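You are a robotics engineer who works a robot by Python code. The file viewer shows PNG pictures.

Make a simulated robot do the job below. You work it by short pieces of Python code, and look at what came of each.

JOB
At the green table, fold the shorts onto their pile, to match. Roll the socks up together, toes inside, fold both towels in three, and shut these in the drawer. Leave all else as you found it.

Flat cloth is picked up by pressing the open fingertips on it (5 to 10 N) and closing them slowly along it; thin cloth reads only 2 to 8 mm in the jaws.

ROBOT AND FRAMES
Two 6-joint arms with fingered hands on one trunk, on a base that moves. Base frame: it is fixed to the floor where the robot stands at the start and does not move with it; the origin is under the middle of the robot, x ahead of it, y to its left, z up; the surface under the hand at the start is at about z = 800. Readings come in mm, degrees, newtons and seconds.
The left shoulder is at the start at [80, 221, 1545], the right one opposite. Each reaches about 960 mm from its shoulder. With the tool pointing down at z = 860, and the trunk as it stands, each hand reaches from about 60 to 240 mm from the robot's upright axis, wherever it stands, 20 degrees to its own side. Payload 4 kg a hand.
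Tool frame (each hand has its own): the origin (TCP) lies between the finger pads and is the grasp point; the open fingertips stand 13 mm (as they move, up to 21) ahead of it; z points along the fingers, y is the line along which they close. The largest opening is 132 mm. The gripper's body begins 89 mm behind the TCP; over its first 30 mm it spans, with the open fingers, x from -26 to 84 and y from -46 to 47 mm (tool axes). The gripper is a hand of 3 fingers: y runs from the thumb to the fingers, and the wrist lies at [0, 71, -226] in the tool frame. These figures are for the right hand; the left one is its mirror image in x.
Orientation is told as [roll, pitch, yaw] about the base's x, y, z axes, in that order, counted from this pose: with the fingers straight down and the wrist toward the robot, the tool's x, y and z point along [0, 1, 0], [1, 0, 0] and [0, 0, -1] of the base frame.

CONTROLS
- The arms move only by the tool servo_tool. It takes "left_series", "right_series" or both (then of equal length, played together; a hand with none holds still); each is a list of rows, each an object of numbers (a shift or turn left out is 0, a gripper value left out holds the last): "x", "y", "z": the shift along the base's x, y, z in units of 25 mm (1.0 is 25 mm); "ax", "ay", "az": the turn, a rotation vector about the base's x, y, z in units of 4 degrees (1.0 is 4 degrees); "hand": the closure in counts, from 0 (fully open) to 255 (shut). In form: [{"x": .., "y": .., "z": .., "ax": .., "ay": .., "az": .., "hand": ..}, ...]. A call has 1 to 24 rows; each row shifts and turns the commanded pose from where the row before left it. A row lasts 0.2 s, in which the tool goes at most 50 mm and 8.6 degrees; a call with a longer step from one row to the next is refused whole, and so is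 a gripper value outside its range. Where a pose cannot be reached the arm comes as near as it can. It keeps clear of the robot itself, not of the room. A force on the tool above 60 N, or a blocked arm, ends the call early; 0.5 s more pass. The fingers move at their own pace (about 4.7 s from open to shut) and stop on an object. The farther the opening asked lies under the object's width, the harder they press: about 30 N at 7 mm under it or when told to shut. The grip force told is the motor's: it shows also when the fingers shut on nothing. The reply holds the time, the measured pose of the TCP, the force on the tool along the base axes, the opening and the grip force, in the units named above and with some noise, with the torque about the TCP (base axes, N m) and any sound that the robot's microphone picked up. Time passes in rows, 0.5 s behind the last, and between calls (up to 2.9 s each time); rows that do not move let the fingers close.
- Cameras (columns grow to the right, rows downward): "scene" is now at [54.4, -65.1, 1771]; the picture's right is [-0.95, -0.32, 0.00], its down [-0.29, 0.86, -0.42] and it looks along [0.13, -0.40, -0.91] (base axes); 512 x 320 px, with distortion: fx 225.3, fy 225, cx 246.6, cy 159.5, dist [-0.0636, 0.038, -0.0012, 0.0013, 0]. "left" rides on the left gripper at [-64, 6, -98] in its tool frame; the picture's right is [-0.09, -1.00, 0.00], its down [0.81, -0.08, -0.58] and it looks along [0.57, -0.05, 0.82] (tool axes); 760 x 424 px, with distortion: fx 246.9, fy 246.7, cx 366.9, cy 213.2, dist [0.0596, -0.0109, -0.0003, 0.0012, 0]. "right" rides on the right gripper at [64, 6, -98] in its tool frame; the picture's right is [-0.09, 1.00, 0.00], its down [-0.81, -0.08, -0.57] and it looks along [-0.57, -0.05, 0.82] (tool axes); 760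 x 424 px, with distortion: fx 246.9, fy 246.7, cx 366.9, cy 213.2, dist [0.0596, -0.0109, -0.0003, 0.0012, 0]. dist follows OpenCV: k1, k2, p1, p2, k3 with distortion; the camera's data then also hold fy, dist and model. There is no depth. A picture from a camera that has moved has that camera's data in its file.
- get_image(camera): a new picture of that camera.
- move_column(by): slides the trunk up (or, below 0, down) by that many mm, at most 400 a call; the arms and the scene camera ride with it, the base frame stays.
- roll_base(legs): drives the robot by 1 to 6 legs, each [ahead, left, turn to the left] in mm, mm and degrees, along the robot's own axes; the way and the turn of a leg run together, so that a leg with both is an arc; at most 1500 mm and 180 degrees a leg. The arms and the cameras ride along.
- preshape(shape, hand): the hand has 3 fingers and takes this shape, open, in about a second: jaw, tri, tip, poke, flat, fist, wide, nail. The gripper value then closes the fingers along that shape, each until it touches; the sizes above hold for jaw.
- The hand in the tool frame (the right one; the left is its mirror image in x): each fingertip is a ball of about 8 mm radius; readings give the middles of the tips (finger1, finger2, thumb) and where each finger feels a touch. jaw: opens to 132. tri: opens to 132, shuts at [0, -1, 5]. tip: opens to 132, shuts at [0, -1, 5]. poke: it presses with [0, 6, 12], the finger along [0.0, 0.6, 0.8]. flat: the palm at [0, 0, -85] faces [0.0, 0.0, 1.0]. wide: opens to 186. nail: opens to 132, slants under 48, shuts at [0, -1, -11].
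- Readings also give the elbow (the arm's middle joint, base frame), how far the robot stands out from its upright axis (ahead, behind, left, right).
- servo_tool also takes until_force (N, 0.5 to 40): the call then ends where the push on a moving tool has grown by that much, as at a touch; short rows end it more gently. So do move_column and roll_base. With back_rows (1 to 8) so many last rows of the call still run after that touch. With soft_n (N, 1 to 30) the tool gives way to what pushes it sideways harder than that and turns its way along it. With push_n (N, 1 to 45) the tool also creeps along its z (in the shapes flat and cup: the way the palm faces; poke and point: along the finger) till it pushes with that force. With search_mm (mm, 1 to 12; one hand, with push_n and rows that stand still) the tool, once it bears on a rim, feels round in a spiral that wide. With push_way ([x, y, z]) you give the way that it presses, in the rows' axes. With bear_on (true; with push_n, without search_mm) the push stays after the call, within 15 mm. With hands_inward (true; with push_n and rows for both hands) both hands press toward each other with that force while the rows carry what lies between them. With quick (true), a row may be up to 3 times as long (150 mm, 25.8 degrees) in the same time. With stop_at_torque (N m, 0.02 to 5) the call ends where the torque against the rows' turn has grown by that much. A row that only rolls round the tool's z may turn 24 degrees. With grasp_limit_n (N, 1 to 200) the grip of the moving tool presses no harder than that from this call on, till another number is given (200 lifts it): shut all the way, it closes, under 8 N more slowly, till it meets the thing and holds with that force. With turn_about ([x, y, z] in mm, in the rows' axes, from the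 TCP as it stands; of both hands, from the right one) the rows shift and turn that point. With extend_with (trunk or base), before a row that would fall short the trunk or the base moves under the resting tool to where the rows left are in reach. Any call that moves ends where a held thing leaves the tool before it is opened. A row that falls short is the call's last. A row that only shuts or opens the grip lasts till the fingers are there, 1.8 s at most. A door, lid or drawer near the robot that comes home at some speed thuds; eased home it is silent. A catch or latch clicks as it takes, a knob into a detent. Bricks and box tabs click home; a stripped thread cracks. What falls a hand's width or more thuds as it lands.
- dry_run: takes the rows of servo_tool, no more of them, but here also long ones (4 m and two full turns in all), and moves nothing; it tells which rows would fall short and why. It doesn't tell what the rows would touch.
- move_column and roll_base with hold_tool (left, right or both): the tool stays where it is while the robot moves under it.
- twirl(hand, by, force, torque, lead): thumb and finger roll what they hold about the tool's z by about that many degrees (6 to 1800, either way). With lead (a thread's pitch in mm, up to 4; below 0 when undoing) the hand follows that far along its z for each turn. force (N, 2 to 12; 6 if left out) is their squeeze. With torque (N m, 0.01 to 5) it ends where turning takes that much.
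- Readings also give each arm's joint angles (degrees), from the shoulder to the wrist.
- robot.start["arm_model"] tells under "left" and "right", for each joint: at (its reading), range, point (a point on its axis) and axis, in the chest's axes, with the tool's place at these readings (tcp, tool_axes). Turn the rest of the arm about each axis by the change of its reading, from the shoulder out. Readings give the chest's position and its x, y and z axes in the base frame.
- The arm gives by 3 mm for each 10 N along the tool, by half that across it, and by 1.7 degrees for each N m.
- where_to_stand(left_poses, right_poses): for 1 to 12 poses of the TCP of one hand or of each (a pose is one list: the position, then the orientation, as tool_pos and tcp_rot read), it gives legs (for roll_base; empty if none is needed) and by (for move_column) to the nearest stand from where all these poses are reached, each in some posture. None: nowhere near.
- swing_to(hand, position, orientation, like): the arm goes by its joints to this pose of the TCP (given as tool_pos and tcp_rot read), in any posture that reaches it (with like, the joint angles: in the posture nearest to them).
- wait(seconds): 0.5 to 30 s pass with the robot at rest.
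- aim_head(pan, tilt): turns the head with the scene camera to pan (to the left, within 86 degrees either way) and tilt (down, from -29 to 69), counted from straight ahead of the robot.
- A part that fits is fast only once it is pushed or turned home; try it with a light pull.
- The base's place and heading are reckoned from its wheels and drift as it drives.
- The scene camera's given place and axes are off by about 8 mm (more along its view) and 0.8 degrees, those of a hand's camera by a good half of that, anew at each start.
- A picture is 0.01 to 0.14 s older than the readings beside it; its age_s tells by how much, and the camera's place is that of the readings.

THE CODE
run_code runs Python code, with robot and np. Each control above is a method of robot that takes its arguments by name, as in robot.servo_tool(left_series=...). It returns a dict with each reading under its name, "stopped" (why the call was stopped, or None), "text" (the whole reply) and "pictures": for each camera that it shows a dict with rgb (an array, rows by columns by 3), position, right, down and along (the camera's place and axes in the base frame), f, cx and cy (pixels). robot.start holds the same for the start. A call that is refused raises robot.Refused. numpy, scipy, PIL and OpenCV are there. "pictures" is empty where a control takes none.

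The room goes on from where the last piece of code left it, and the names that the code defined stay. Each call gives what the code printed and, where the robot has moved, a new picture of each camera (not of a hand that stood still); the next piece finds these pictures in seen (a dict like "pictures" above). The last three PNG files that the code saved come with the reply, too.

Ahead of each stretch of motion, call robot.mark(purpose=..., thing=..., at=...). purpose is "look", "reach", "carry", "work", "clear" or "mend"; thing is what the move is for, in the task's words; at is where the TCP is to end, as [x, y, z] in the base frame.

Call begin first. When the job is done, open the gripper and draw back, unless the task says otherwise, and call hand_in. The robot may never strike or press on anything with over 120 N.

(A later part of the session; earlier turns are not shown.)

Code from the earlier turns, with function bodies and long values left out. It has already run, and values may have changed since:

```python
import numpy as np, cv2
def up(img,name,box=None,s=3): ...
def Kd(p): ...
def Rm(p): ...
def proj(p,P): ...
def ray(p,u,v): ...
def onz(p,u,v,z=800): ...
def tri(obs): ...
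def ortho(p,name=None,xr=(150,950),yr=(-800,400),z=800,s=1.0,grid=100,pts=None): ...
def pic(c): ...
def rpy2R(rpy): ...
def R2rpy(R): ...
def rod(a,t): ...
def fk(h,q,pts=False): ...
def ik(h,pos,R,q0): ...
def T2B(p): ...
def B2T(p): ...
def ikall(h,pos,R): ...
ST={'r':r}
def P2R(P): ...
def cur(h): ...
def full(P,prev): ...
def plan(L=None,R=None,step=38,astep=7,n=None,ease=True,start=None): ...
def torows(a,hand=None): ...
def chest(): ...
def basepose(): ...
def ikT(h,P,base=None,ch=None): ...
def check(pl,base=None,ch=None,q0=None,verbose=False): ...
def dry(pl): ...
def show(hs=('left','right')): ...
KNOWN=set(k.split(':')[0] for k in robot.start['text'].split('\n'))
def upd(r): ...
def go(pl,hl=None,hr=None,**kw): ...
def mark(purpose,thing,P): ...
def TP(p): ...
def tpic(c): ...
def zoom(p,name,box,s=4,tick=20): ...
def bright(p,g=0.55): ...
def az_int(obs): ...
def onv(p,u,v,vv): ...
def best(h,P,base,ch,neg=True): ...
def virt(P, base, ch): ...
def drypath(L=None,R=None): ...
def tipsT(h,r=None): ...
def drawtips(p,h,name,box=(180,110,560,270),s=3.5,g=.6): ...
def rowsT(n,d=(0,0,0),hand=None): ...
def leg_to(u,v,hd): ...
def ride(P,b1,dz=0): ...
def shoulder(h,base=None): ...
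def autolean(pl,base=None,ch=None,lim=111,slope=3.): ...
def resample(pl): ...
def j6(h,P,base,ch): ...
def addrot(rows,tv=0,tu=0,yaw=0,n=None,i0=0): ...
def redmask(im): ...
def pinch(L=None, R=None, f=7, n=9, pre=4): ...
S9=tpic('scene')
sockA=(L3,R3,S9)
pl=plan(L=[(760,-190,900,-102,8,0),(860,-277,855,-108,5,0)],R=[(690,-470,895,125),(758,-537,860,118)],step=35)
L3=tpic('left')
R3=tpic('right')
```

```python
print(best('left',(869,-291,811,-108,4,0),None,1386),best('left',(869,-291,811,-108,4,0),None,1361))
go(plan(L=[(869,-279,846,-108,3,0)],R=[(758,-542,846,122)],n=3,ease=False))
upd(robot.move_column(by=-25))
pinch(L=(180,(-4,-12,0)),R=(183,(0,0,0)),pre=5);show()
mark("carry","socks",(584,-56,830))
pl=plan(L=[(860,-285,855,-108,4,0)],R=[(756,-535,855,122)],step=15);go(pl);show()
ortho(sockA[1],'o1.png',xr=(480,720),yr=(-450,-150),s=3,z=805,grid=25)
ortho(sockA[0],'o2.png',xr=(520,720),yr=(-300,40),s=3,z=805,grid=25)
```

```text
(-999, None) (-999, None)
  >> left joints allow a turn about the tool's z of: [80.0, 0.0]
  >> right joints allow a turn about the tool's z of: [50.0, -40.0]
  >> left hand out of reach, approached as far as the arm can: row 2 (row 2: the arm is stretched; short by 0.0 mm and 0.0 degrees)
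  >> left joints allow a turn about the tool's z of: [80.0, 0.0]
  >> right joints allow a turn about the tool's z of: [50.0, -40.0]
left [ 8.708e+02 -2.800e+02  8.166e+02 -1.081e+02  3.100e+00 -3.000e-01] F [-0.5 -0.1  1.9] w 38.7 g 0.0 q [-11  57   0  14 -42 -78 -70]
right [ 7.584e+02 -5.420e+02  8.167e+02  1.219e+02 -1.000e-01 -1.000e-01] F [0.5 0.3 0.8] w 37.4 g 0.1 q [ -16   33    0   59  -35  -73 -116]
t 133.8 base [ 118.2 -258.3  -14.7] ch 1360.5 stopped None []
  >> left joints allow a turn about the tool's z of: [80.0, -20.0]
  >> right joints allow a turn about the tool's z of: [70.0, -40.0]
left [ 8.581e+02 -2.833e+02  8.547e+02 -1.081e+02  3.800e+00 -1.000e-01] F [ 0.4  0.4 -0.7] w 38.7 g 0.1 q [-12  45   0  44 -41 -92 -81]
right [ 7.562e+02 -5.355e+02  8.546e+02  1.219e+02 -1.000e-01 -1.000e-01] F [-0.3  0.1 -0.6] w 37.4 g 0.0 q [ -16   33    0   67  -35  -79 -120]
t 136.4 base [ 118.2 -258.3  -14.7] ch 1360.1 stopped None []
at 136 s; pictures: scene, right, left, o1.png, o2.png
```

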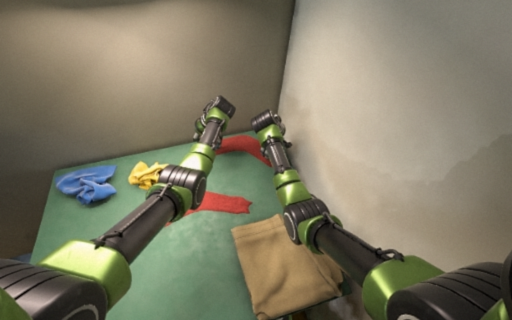

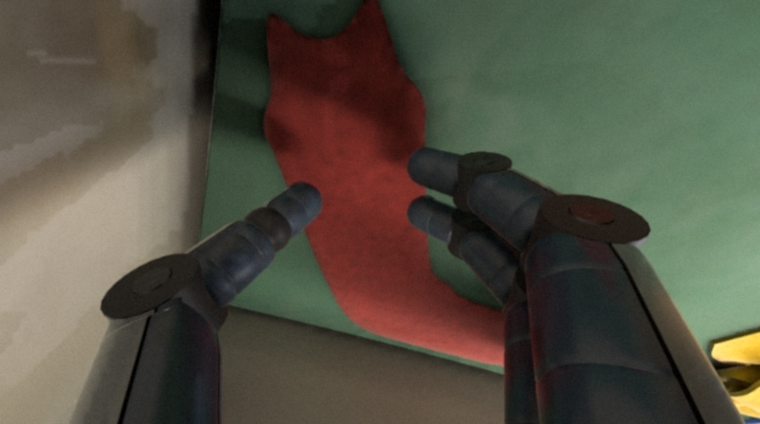

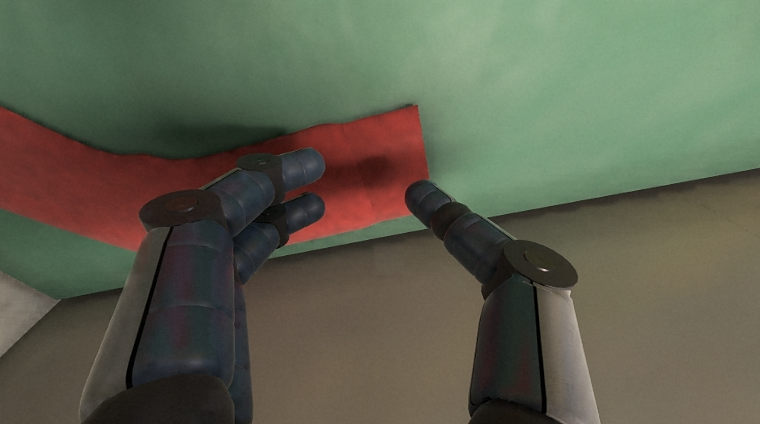

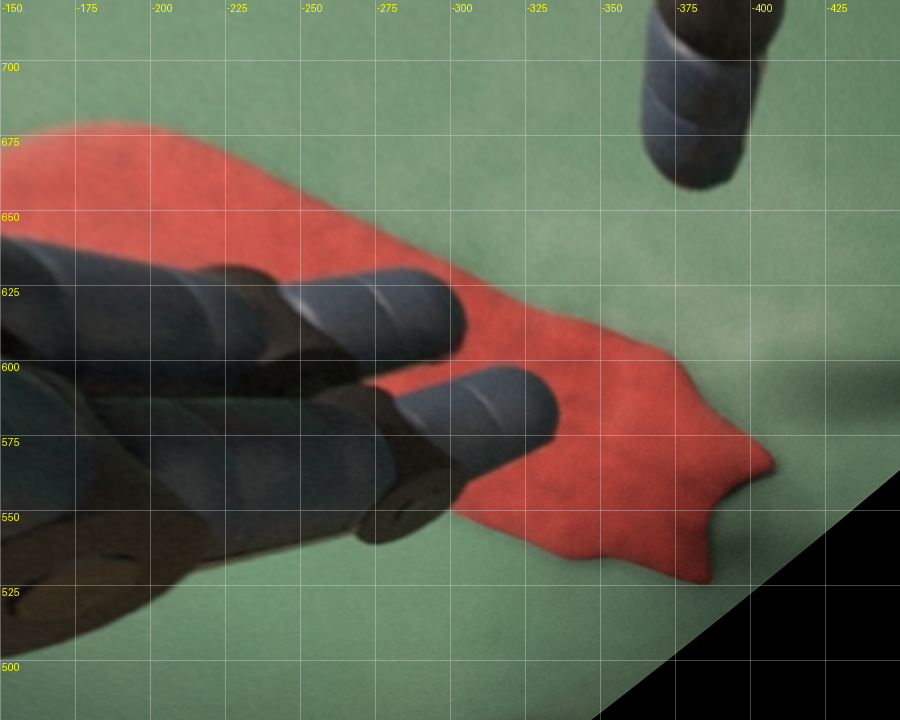

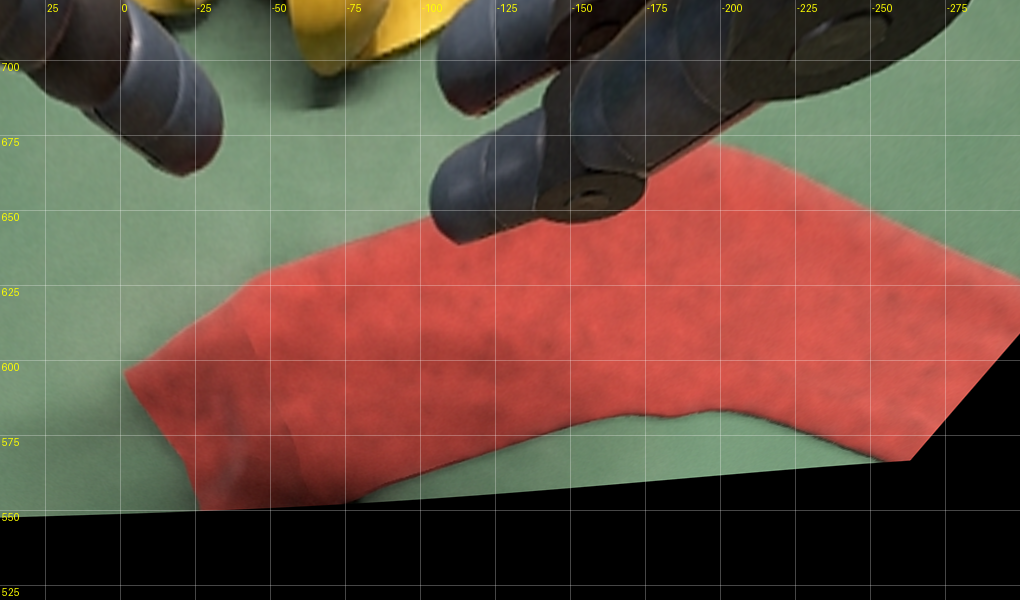

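```python
class Short(Exception): pass
def upd(r):
    ST['r']=r;bad=False
    for ln in r['text'].split('\n'):
        k=ln.split(':')[0]
        if k not in KNOWN and 'joints allow' not in k: print('  >>',ln)
        if 'out of reach' in ln: bad=True
    if bad: show();raise Short('out of reach')
    return r
def need(h,P,ch=None,base=None,m=6):
    b=best(h,P,base,ch);print(h,b)
    if b[0]<m or b[1][3]<24: raise Short('would be short')
need('left',(865,-291,811,-108,4,0),1325)
mark("mend","socks",(869,-279,815))
go(plan(L=[(869,-279,855,-108,4,0)],R=[(758,-542,855,122)],n=2,ease=False))
upd(robot.move_column(by=-35))
pinch(L=(180,(-4,-12,0)),R=(183,(0,0,0)),pre=5);show()
mark("carry","socks",(584,-56,830))
upd(robot.move_column(by=60));show()
```

```text
left (26, array([-12,  50,   0,  34, -41, -88, -76]))
  >> left_mean force: [0.97, 2.02, 7.07]
  >> right_mean force: [-0.41, 1.53, 7.23]
left [ 8.663e+02 -2.901e+02  8.128e+02 -1.081e+02  4.400e+00  3.000e-01] F [0.2 2.4 6.5] w 7.7 g 30.0 q [-12  50   0  34 -42 -88 -76]
right [ 7.583e+02 -5.411e+02  8.122e+02  1.219e+02  1.000e-01 -0.000e+00] F [-1.2  1.6  7.5] w 8.0 g 30.1 q [ -16   33    0   64  -35  -77 -119]
t 142.4 base [ 118.2 -258.3  -14.7] ch 1325.9 stopped None []
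left [ 8.661e+02 -2.908e+02  8.685e+02 -1.081e+02  4.300e+00  3.000e-01] F [ 0.3  0.2 -0.9] w 7.0 g 29.9 q [-12  49   0  35 -42 -88 -76]
right [ 758.  -542.   868.5  121.9    0.     0. ] F [0.9 0.2 0. ] w 5.1 g 29.9 q [ -16   33    0   65  -35  -77 -119]
t 143.8 base [ 118.2 -258.3  -14.7] ch 1385.3 stopped None []
at 144 s; pictures: scene, right, left
```

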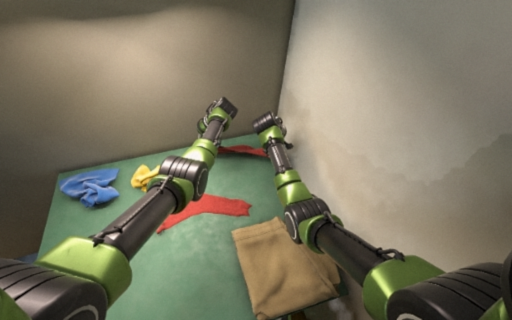

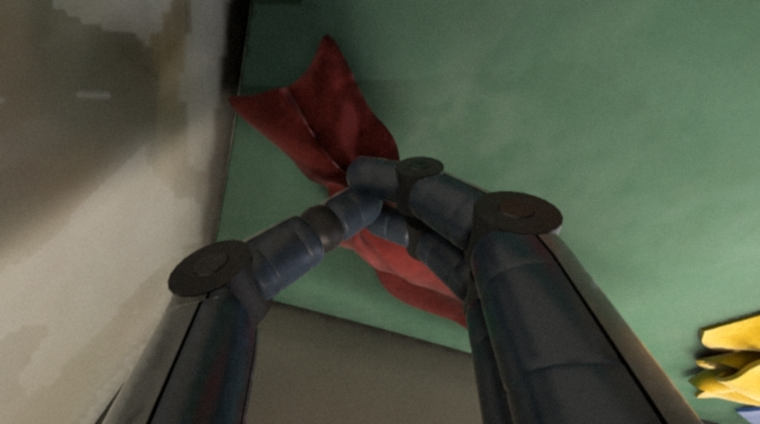

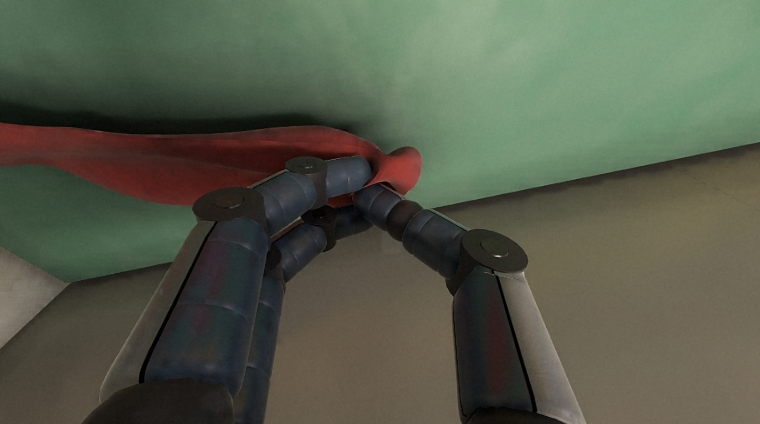

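```python
pl=plan(L=[(735,-230,880,-100,6,0),(635,-115,880,-90,9,0),(602,-50,858,-86,7,0),(584,-41,826,-83,2,0)],R=[(668,-494,880,132),(612,-387,880,142),(598,-324,858,146),(579,-314,826,147)],step=25);check(pl);go(pl);show()
L3=tpic('left');R3=tpic('right');S9=tpic('scene');ortho(S9,'o1.png',xr=(450,800),yr=(-500,100),s=2,z=808,grid=50)
```

```text
left margins [27, 24, 19, 15, 11, 9, 7, 5, 4, 3, 2, 2, 2, 3, 4, 6, 7, 6, 6] end q [   7.   -7.    0.  110.  -41. -108.  -86.]
right margins [38, 38, 36, 35, 34, 33, 32, 32, 31, 30, 30, 29, 29, 28, 28, 29, 30, 31, 32] end q [ -44.    9.    0.   93.  -35.  -82. -118.]
left [ 5.832e+02 -4.030e+01  8.273e+02 -8.280e+01  2.000e+00  2.000e-01] F [ 0.   0.3 -0.4] w 5.8 g 30.0 q [   7   -6    0  110  -41 -109  -86]
right [ 5.784e+02 -3.134e+02  8.264e+02  1.471e+02 -1.000e-01 -1.000e-01] F [-0.2  0.8  0.1] w 5.1 g 29.7 q [ -44    9    0   93  -35  -82 -119]
t 148.6 base [ 118.2 -258.3  -14.7] ch 1385.4 stopped None []
at 149 s; pictures: scene, right, left, o1.png
```

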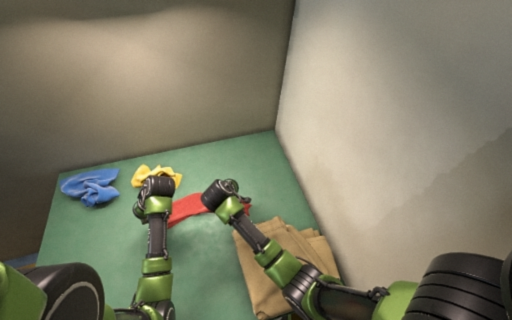

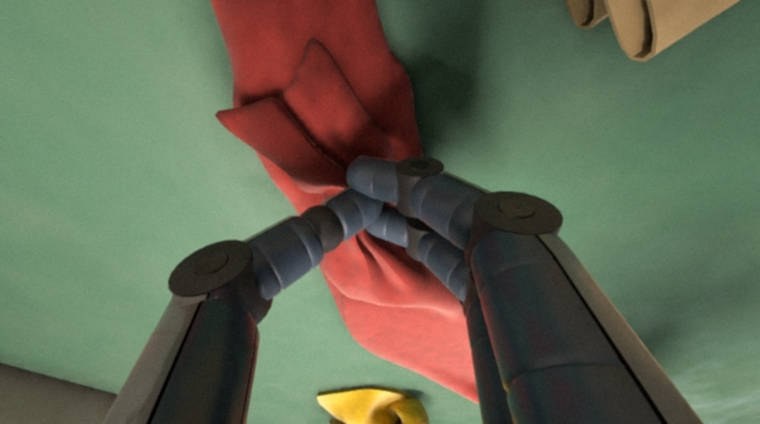

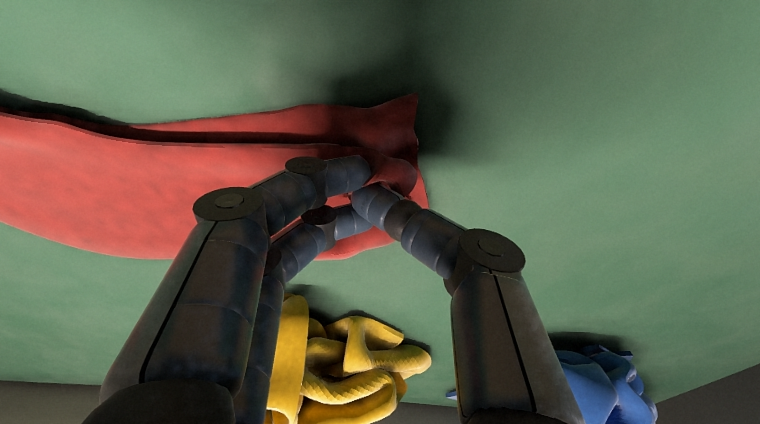

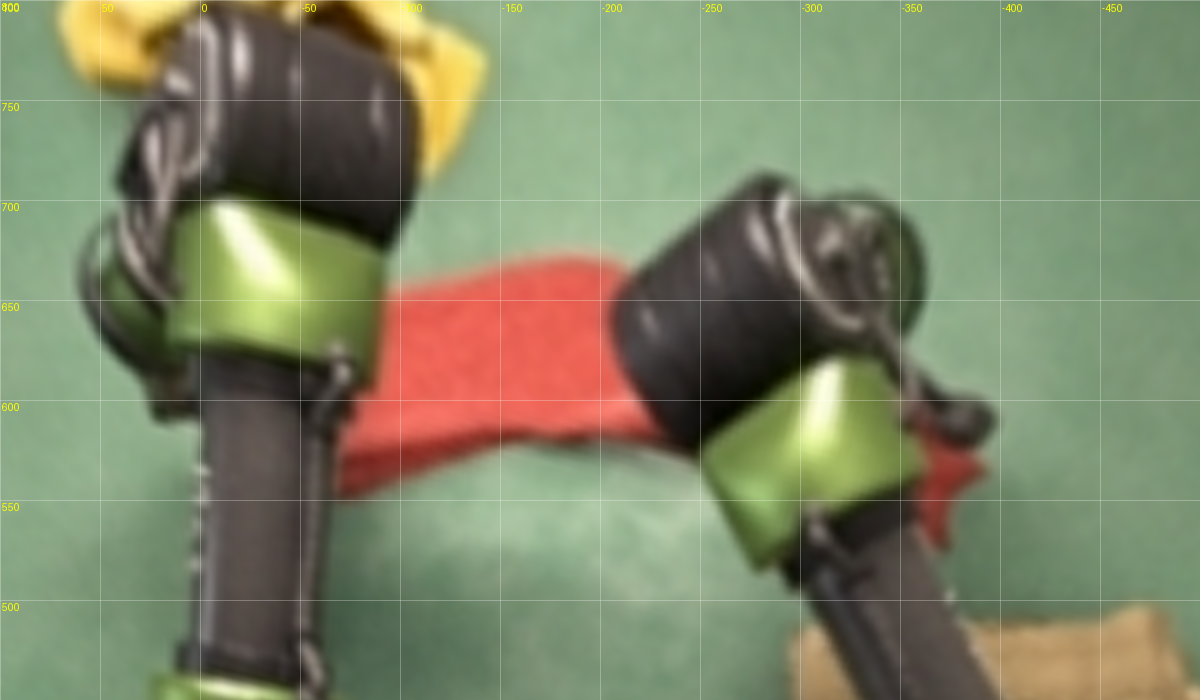

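```python
go(plan(L=[(565,-48,824,-80,2,0)],R=[(576,-320,823)],step=8))
mark("clear","socks",(540,0,900))
go(plan(L=[(563,-37,823)],R=[(576,-320,822)],n=4,ease=False),hl=[230,205,185,180],hr=[230,205,185,180])
pl=autolean(plan(L=[(563,-25,838),(530,10,890,-95,12,0)],R=[(576,-320,840),(570,-335,890,130)],step=25));check(pl);go(pl)
L3=tpic('left');R3=tpic('right');S9=tpic('scene');ortho(S9,'o1.png',xr=(450,800),yr=(-500,100),s=2,z=808,grid=50)
ortho(R3,'o2.png',xr=(480,720),yr=(-450,-150),s=3,z=807,grid=25)
ortho(L3,'o3.png',xr=(480,720),yr=(-300,40),s=3,z=807,grid=25)
```

```text
left margins [5, 4, 4, 6, 10, 16, 14] end q [  15.  -22.    0.  133.  -40.  -93. -100.]
right margins [33, 32, 30, 27, 22, 18, 15] end q [ -43.   11.    0.  101.  -40.  -99. -113.]
at 153 s; pictures: scene, right, left, o1.png, o2.png, o3.png
```

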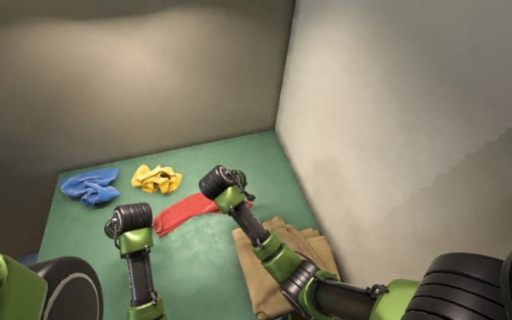

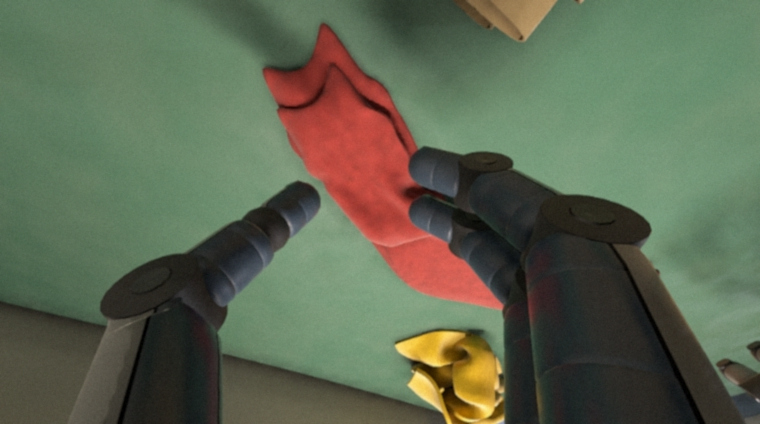

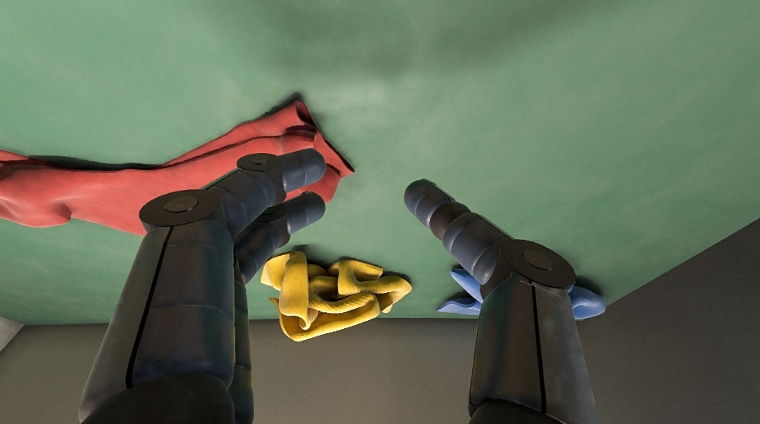

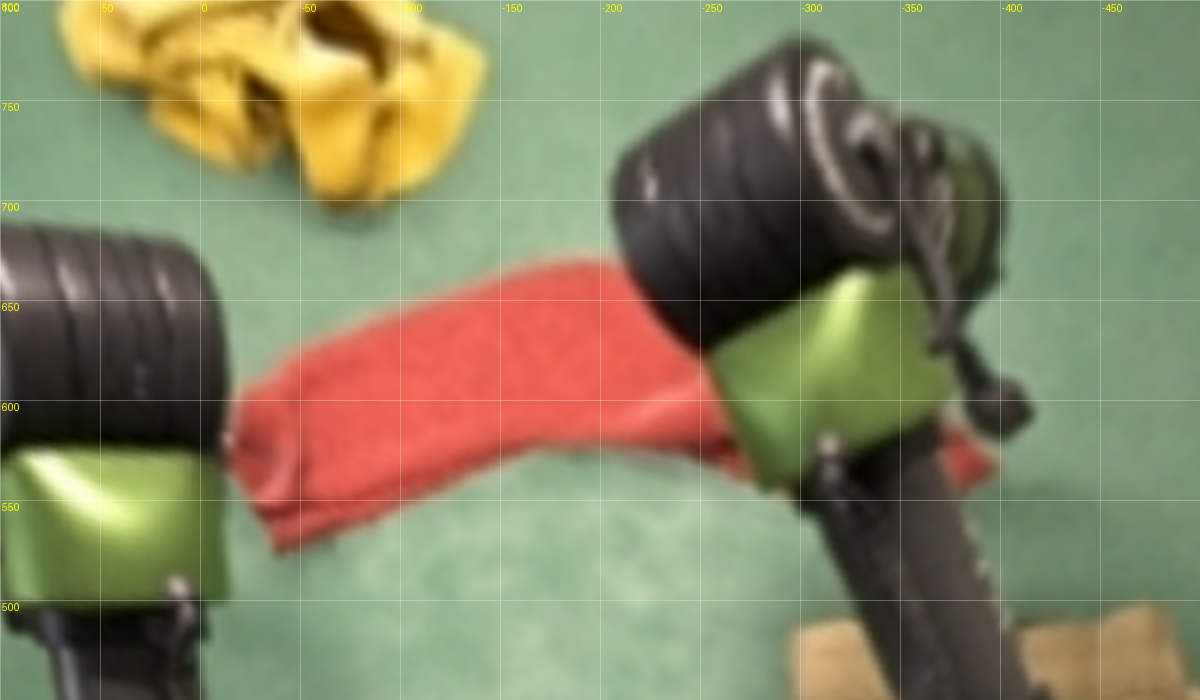

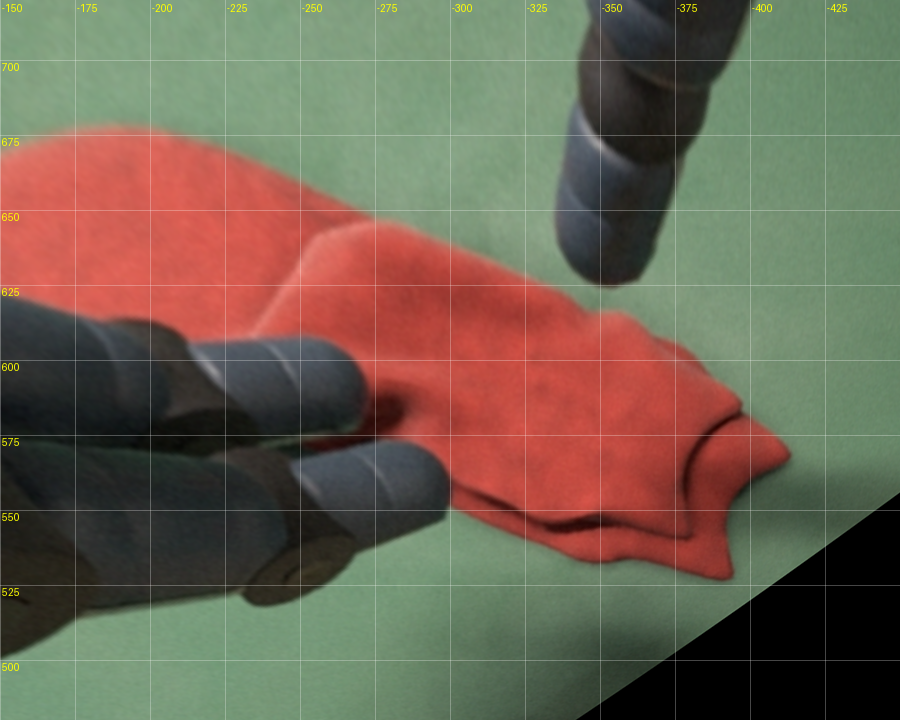

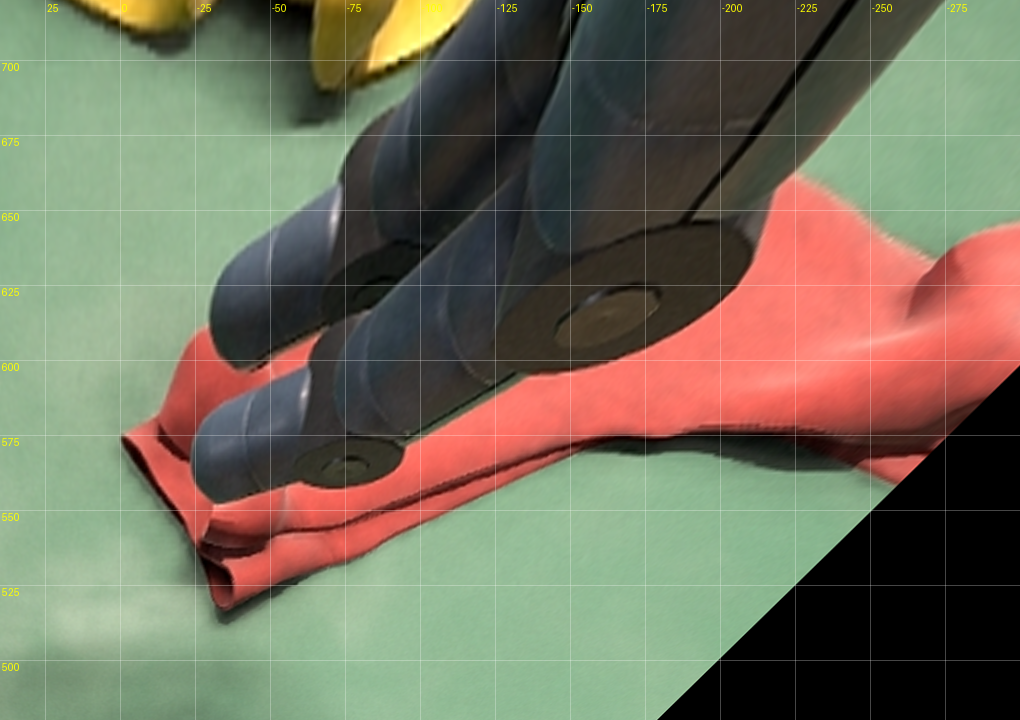

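```python
def lean(hd,t): return (t*np.cos(np.radians(hd)),t*np.sin(np.radians(hd)))
for ch in (1385,1450):
  for yo in (-180,0):
    for (u,v,hd) in ((562,-367,67),(600,-270,67),(630,-190,90),(600,-110,112)):
        print(ch,yo,(u,v,hd),[(lambda b:(b[0],None if b[1] is None else int(b[1][3])))(best('right',(u,v,825,hd+yo,*lean(hd,t)),None,ch)) for t in (45,25,0,-25,-45,-60)])
```

```text
1385 -180 (562, -367, 67) [(36, 88), (40, 98), (34, 99), (23, 89), (17, 72), (16, 52)]
1385 -180 (600, -270, 67) [(52, 82), (52, 90), (41, 88), (30, 71), (26, 44), (-999, None)]
1385 -180 (630, -190, 90) [(36, 54), (40, 67), (37, 68), (34, 53), (-999, None), (-999, None)]
1385 -180 (600, -110, 112) [(-999, None), (30, 46), (32, 55), (34, 46), (-999, None), (-999, None)]
1385 0 (562, -367, 67) [(16, 100), (3, 97), (-9, 82), (-15, 53), (-999, None), (-999, None)]
1385 0 (600, -270, 67) [(19, 90), (4, 83), (-6, 60), (-999, None), (-999, None), (-999, None)]
1385 0 (630, -190, 90) [(24, 69), (14, 64), (8, 39), (-999, None), (-999, None), (-999, None)]
1385 0 (600, -110, 112) [(28, 54), (22, 54), (18, 35), (-999, None), (-999, None), (-999, None)]
1450 -180 (562, -367, 67) [(37, 73), (45, 86), (43, 89), (34, 78), (29, 58), (22, 25)]
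1450 -180 (600, -270, 67) [(52, 67), (58, 78), (47, 77), (33, 58), (-999, None), (-999, None)]
1450 -180 (630, -190, 90) [(19, 22), (45, 50), (47, 54), (29, 32), (-999, None), (-999, None)]
1450 -180 (600, -110, 112) [(-999, None), (-999, None), (34, 36), (-999, None), (-999, None), (-999, None)]
1450 0 (562, -367, 67) [(27, 89), (13, 86), (0, 70), (-2, 26), (-999, None), (-999, None)]
1450 0 (600, -270, 67) [(30, 79), (15, 72), (5, 44), (-999, None), (-999, None), (-999, None)]
1450 0 (630, -190, 90) [(36, 55), (26, 49), (-999, None), (-999, None), (-999, None), (-999, None)]
1450 0 (600, -110, 112) [(30, 33), (32, 34), (-999, None), (-999, None), (-999, None), (-999, None)]
at 153 s; pictures: none, as the robot has not moved
```

```python
B0=np.array([552.,-392.]);HD=67
def sp(s,z,t=0,lat=0,hd=None,o=None):
    hd=HD if hd is None else hd;o=B0 if o is None else np.array(o,float)
    e=np.array([np.cos(np.radians(hd)),np.sin(np.radians(hd))]);p=o+s*e+lat*np.array([-e[1],e[0]])
    return (p[0],p[1],z,hd-180,*lean(hd,t))
def sv(s,z=0,hd=None):
    hd=HD if hd is None else hd;return (s*np.cos(np.radians(hd)),s*np.sin(np.radians(hd)),z)
mark("reach","socks",sp(31,815))
pl=autolean(plan(L=[(490,-60,885,-112,14,-6),(450,-140,872,-135,14,-16)],R=[(585,-350,890,10,20,0),sp(33,855,0,-3)]));check(pl);dry(pl)
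print(pl['right'][::4].round())
```

```text
left margins [14, 14, 13, 13, 12, 12, 11, 11, 11, 10, 10, 10, 9, 9, 9, 9, 8, 8, 8, 8, 8, 8, 7, 7, 7, 7, 7, 7, 7, 7, 7, 7, 7, 7, 7, 7, 7, 7] end q [-20. -43.   0. 139. -36. -72. -89.]
right margins [15, 14, 12, 9, 7, 6, 5, 4, 4, 4, 4, 4, 4, 4, 4, 4, 4, 4, 5, 4, 4, 4, 4, 4, 4, 4, 4, 5, 6, 8, 11, 14, 18, 21, 24, 27, 29, 30] end q [-23.   5.   0. 103.  33. -84. 125.]
every row is in reach
left fingertips at the last pose, as now bent (base frame): [[356.0, -276.0, 862.0], [366.0, -295.0, 872.0], [410.0, -260.0, 866.0]]
right fingertips at the last pose, as now bent (base frame): [[420.0, -548.0, 850.0], [402.0, -532.0, 850.0], [447.0, -498.0, 850.0]]
[[ 570. -334.  890.  130.    0.    0.]
 [ 575. -338.  890.  107.    8.    1.]
 [ 580. -341.  890.   80.   25.    4.]
 [ 583. -345.  890.   53.   37.    7.]
 [ 585. -348.  890.   26.   42.    7.]
 [ 585. -351.  890.   -2.   40.    6.]
 [ 583. -354.  885.  -29.   31.    4.]
 [ 580. -357.  878.  -56.   16.    1.]
 [ 575. -360.  867.  -84.    8.    0.]
 [ 568. -363.  856. -110.    1.    0.]]
at 153 s; pictures: scene
```

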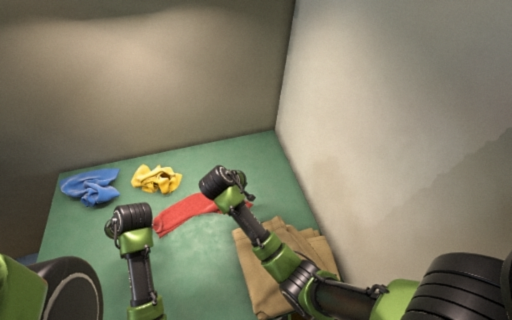

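```python
go(pl,hl=60,hr=188);show()
def look(xr=(500,680),yr=(-440,-240),z=808,lbox=(200,100,560,340),rbox=(170,40,590,340)):
    global L3,R3
    L3=tpic('left');R3=tpic('right')
    zoom(L3,'a.png',lbox,3)
    ortho(R3,'o2.png',xr=xr,yr=yr,s=4,z=z,grid=25,pts=tipsT('right'))
look()
```

```text
left [ 448.8 -140.9  871.9 -135.    14.2  -16.1] F [-0.5  0.   0.2] w 99.2 g 0.0 q [-20 -44   0 139 -36 -72 -88]
right [ 5.668e+02 -3.632e+02  8.550e+02 -1.129e+02  3.000e-01  1.000e-01] F [ 0.6 -0.3 -0.6] w 33.9 g 0.0 q [-24   4   0 103  33 -84 125]
t 162.1 base [ 118.2 -258.3  -14.7] ch 1385.4 stopped None []
at 162 s; pictures: scene, right, left, a.png, o2.png
```

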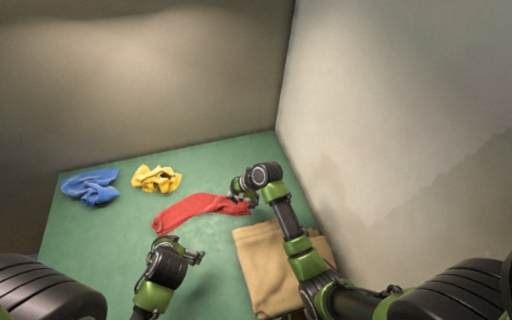

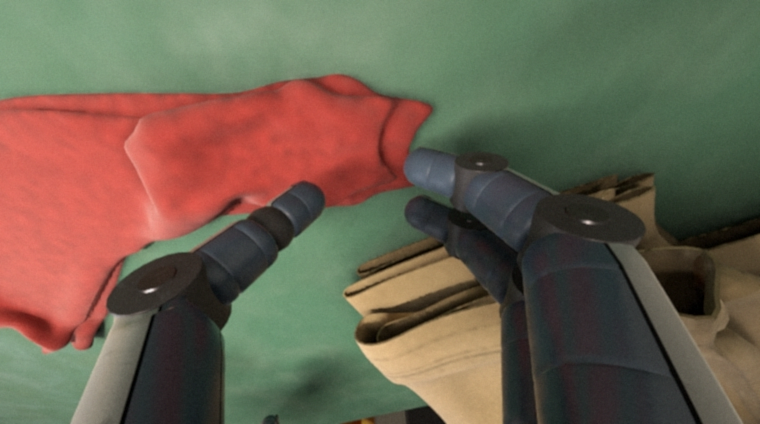

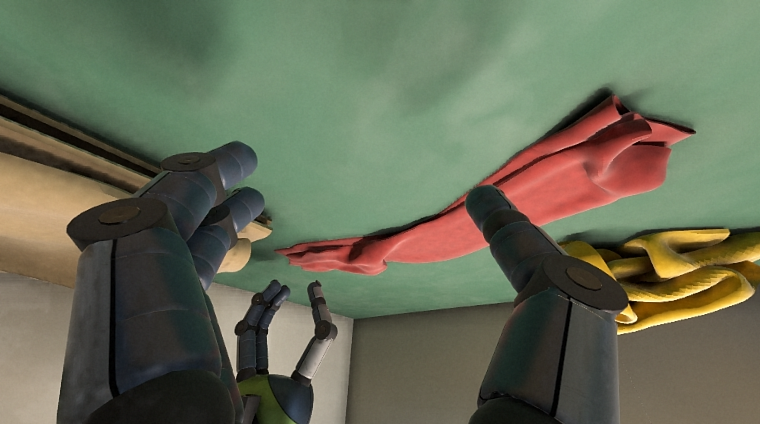

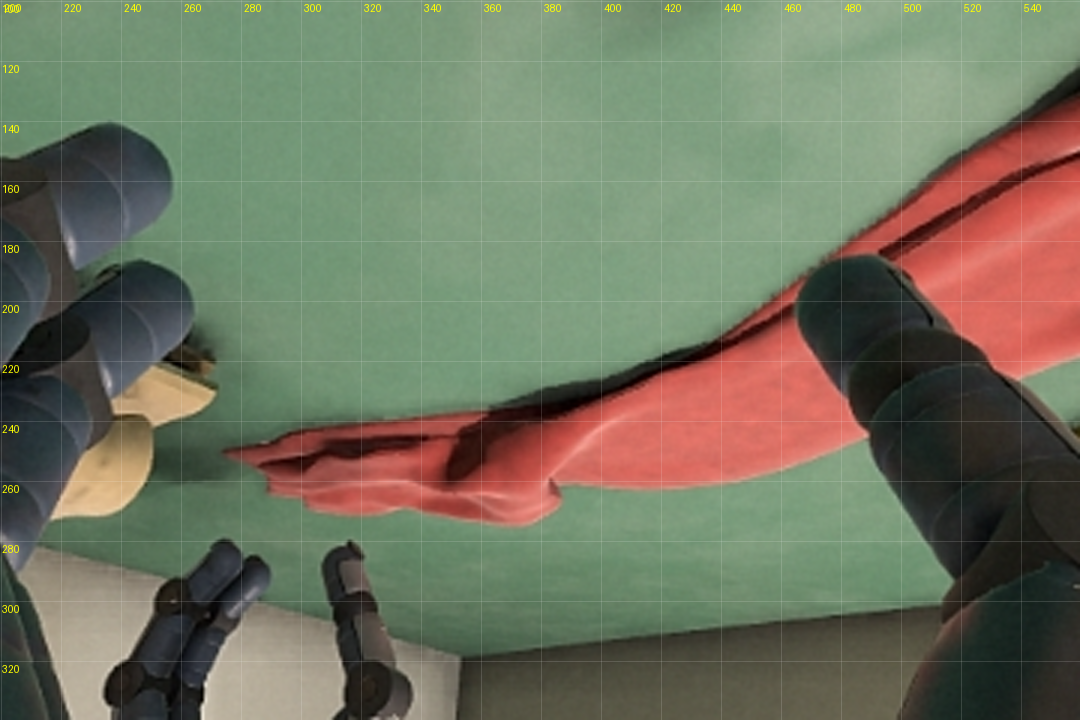

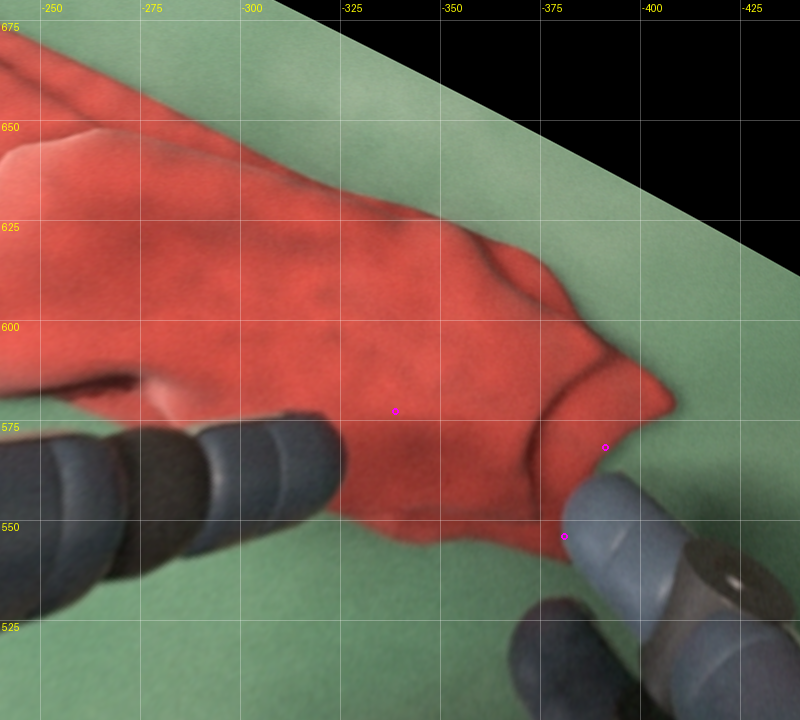

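```python
def tq(h='right',hd=None):
    hd=HD if hd is None else hd;t=B2T(ST['r'][h+'_ft_torque']);return round(float(t@np.array([np.sin(np.radians(hd)),-np.cos(np.radians(hd)),0])),2)
t0=tq()
go(plan(R=[sp(36,822,3,-6)],step=16))
upd(robot.servo_tool(right_series=rowsT(4),push_n=8));print('fwd load torque',tq()-t0,tipsT('right').round())
look()
```

```text
>> left_mean force: [-0.17, 0.2, -0.43]
  >> right_mean force: [-0.56, -0.13, 3.24]
fwd load torque -0.21 [[ 574. -389.  811.]
 [ 551. -379.  810.]
 [ 582. -337.  813.]]
at 164 s; pictures: scene, right, a.png, o2.png
```

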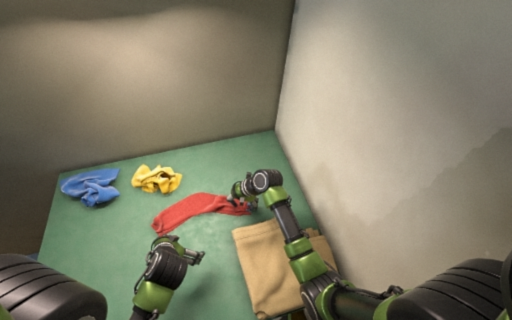

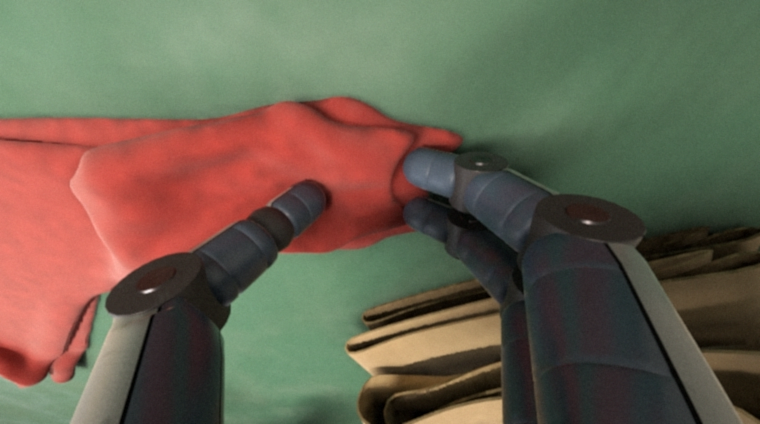

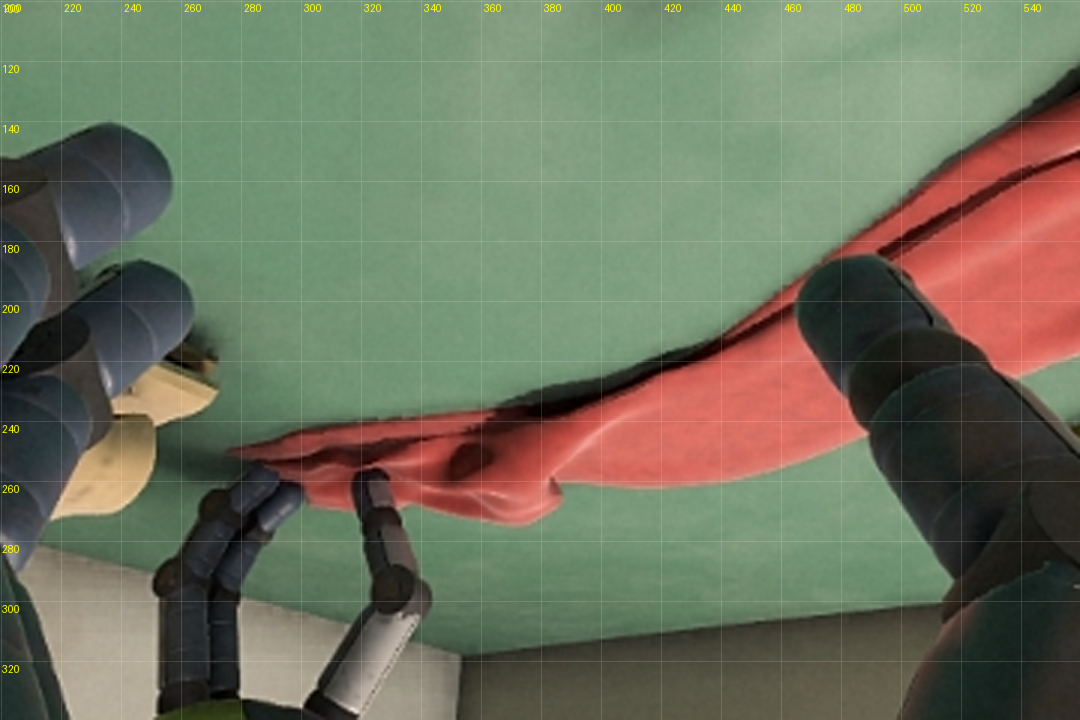

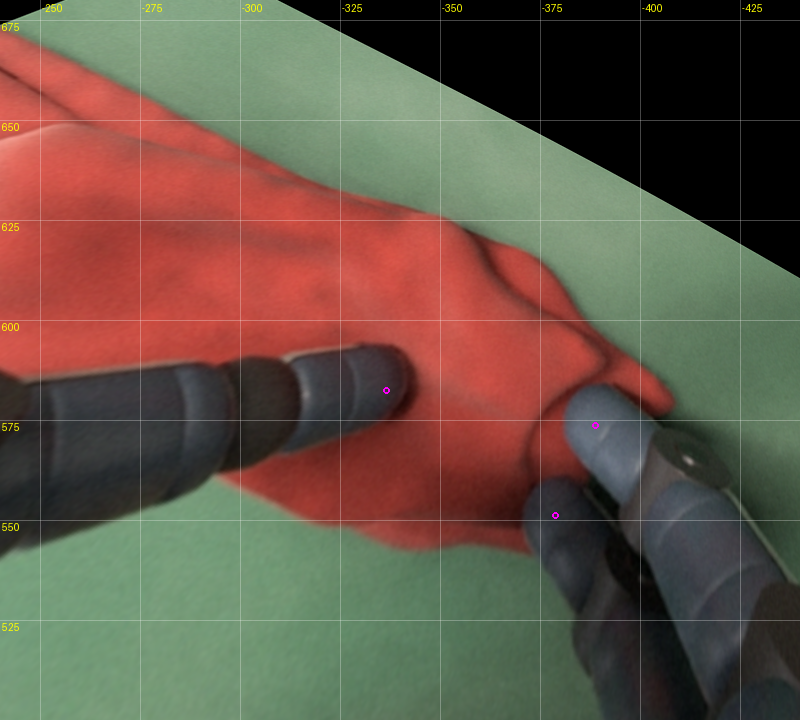

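```python
l=lean(HD,-1.5)
upd(robot.servo_tool(right_series=addrot(rowsT(2,hand=188),tu=l[0],tv=l[1])+rowsT(8,sv(14),(188,255))+rowsT(3,hand=255),push_n=8));show(['right'])
mark("work","socks",sp(90,832))
go(plan(R=[sp(55,830,-5,-6),sp(64,848,-14,-6)],step=10));show(['right'])
look()
```

```text
>> left_mean force: [-0.17, 0.18, -0.36]
  >> right_mean force: [-1.98, -1.5, 7.6]
right [ 5.776e+02 -3.482e+02  8.131e+02 -1.128e+02  6.000e-01  1.500e+00] F [-1.8 -2.   7.7] w 12.5 g 30.2 q [-25   5   0  94  35 -77 122]
t 167.2 base [ 118.2 -258.3  -14.7] ch 1385.5 stopped None []
right [ 582.3 -335.5  844.2 -113.2   -5.9  -13.2] F [-0.1  0.1  0. ] w 12.2 g 29.6 q [-33  13   0  92  19 -88 134]
t 169.0 base [ 118.2 -258.3  -14.7] ch 1385.4 stopped None []
at 169 s; pictures: scene, right, a.png, o2.png
```

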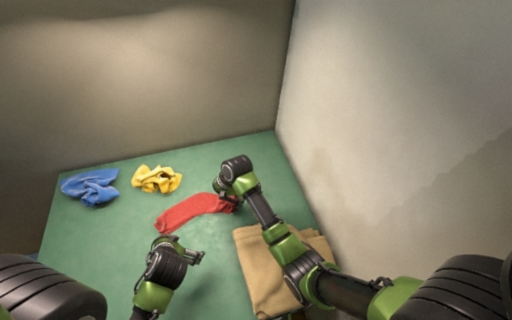

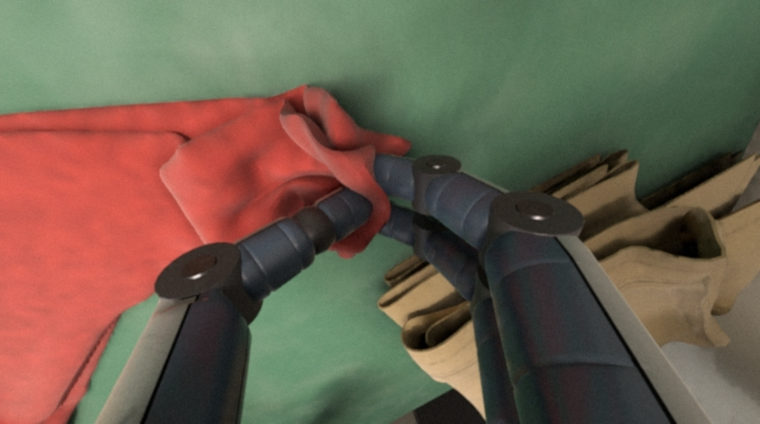

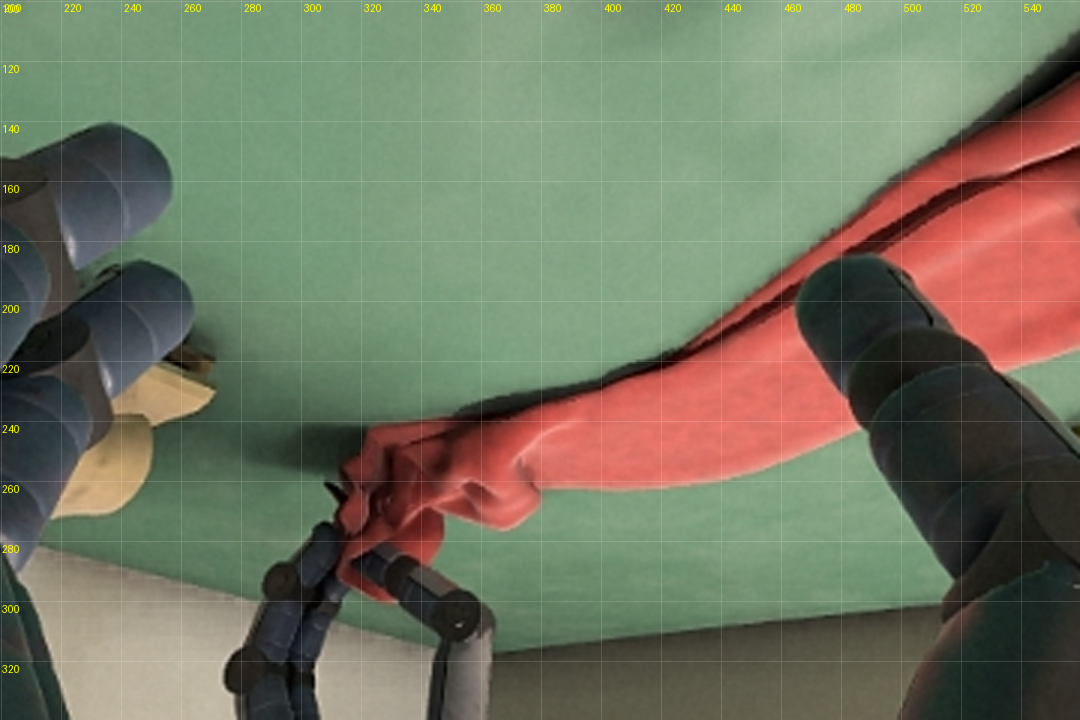

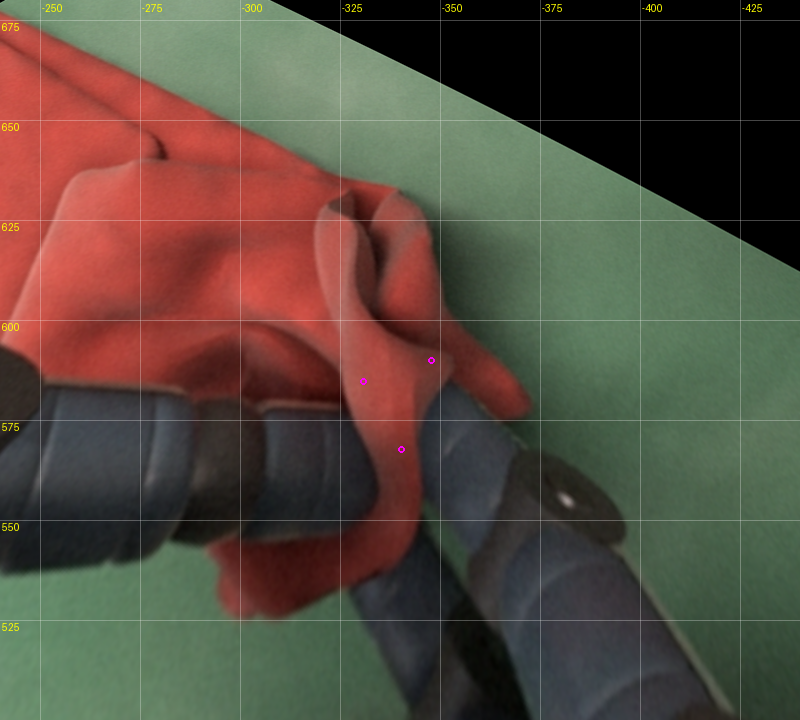

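```python
pl=plan(R=[sp(82,850,-25,-6),sp(104,838,-36,-6)],step=10);check(pl);go(pl);show(['right'])
look()
```

```text
right margins [27, 26, 24, 23, 22, 23, 23] end q [-43.  28.   0.  66.   3. -91. 141.]
right [ 598.2 -298.4  837.9 -112.9  -14.   -32.8] F [-0.1  0.1  1.2] w 11.2 g 29.8 q [-43  28   0  67   3 -91 141]
t 170.8 base [ 118.2 -258.3  -14.7] ch 1385.4 stopped None []
at 171 s; pictures: scene, right, a.png, o2.png
```

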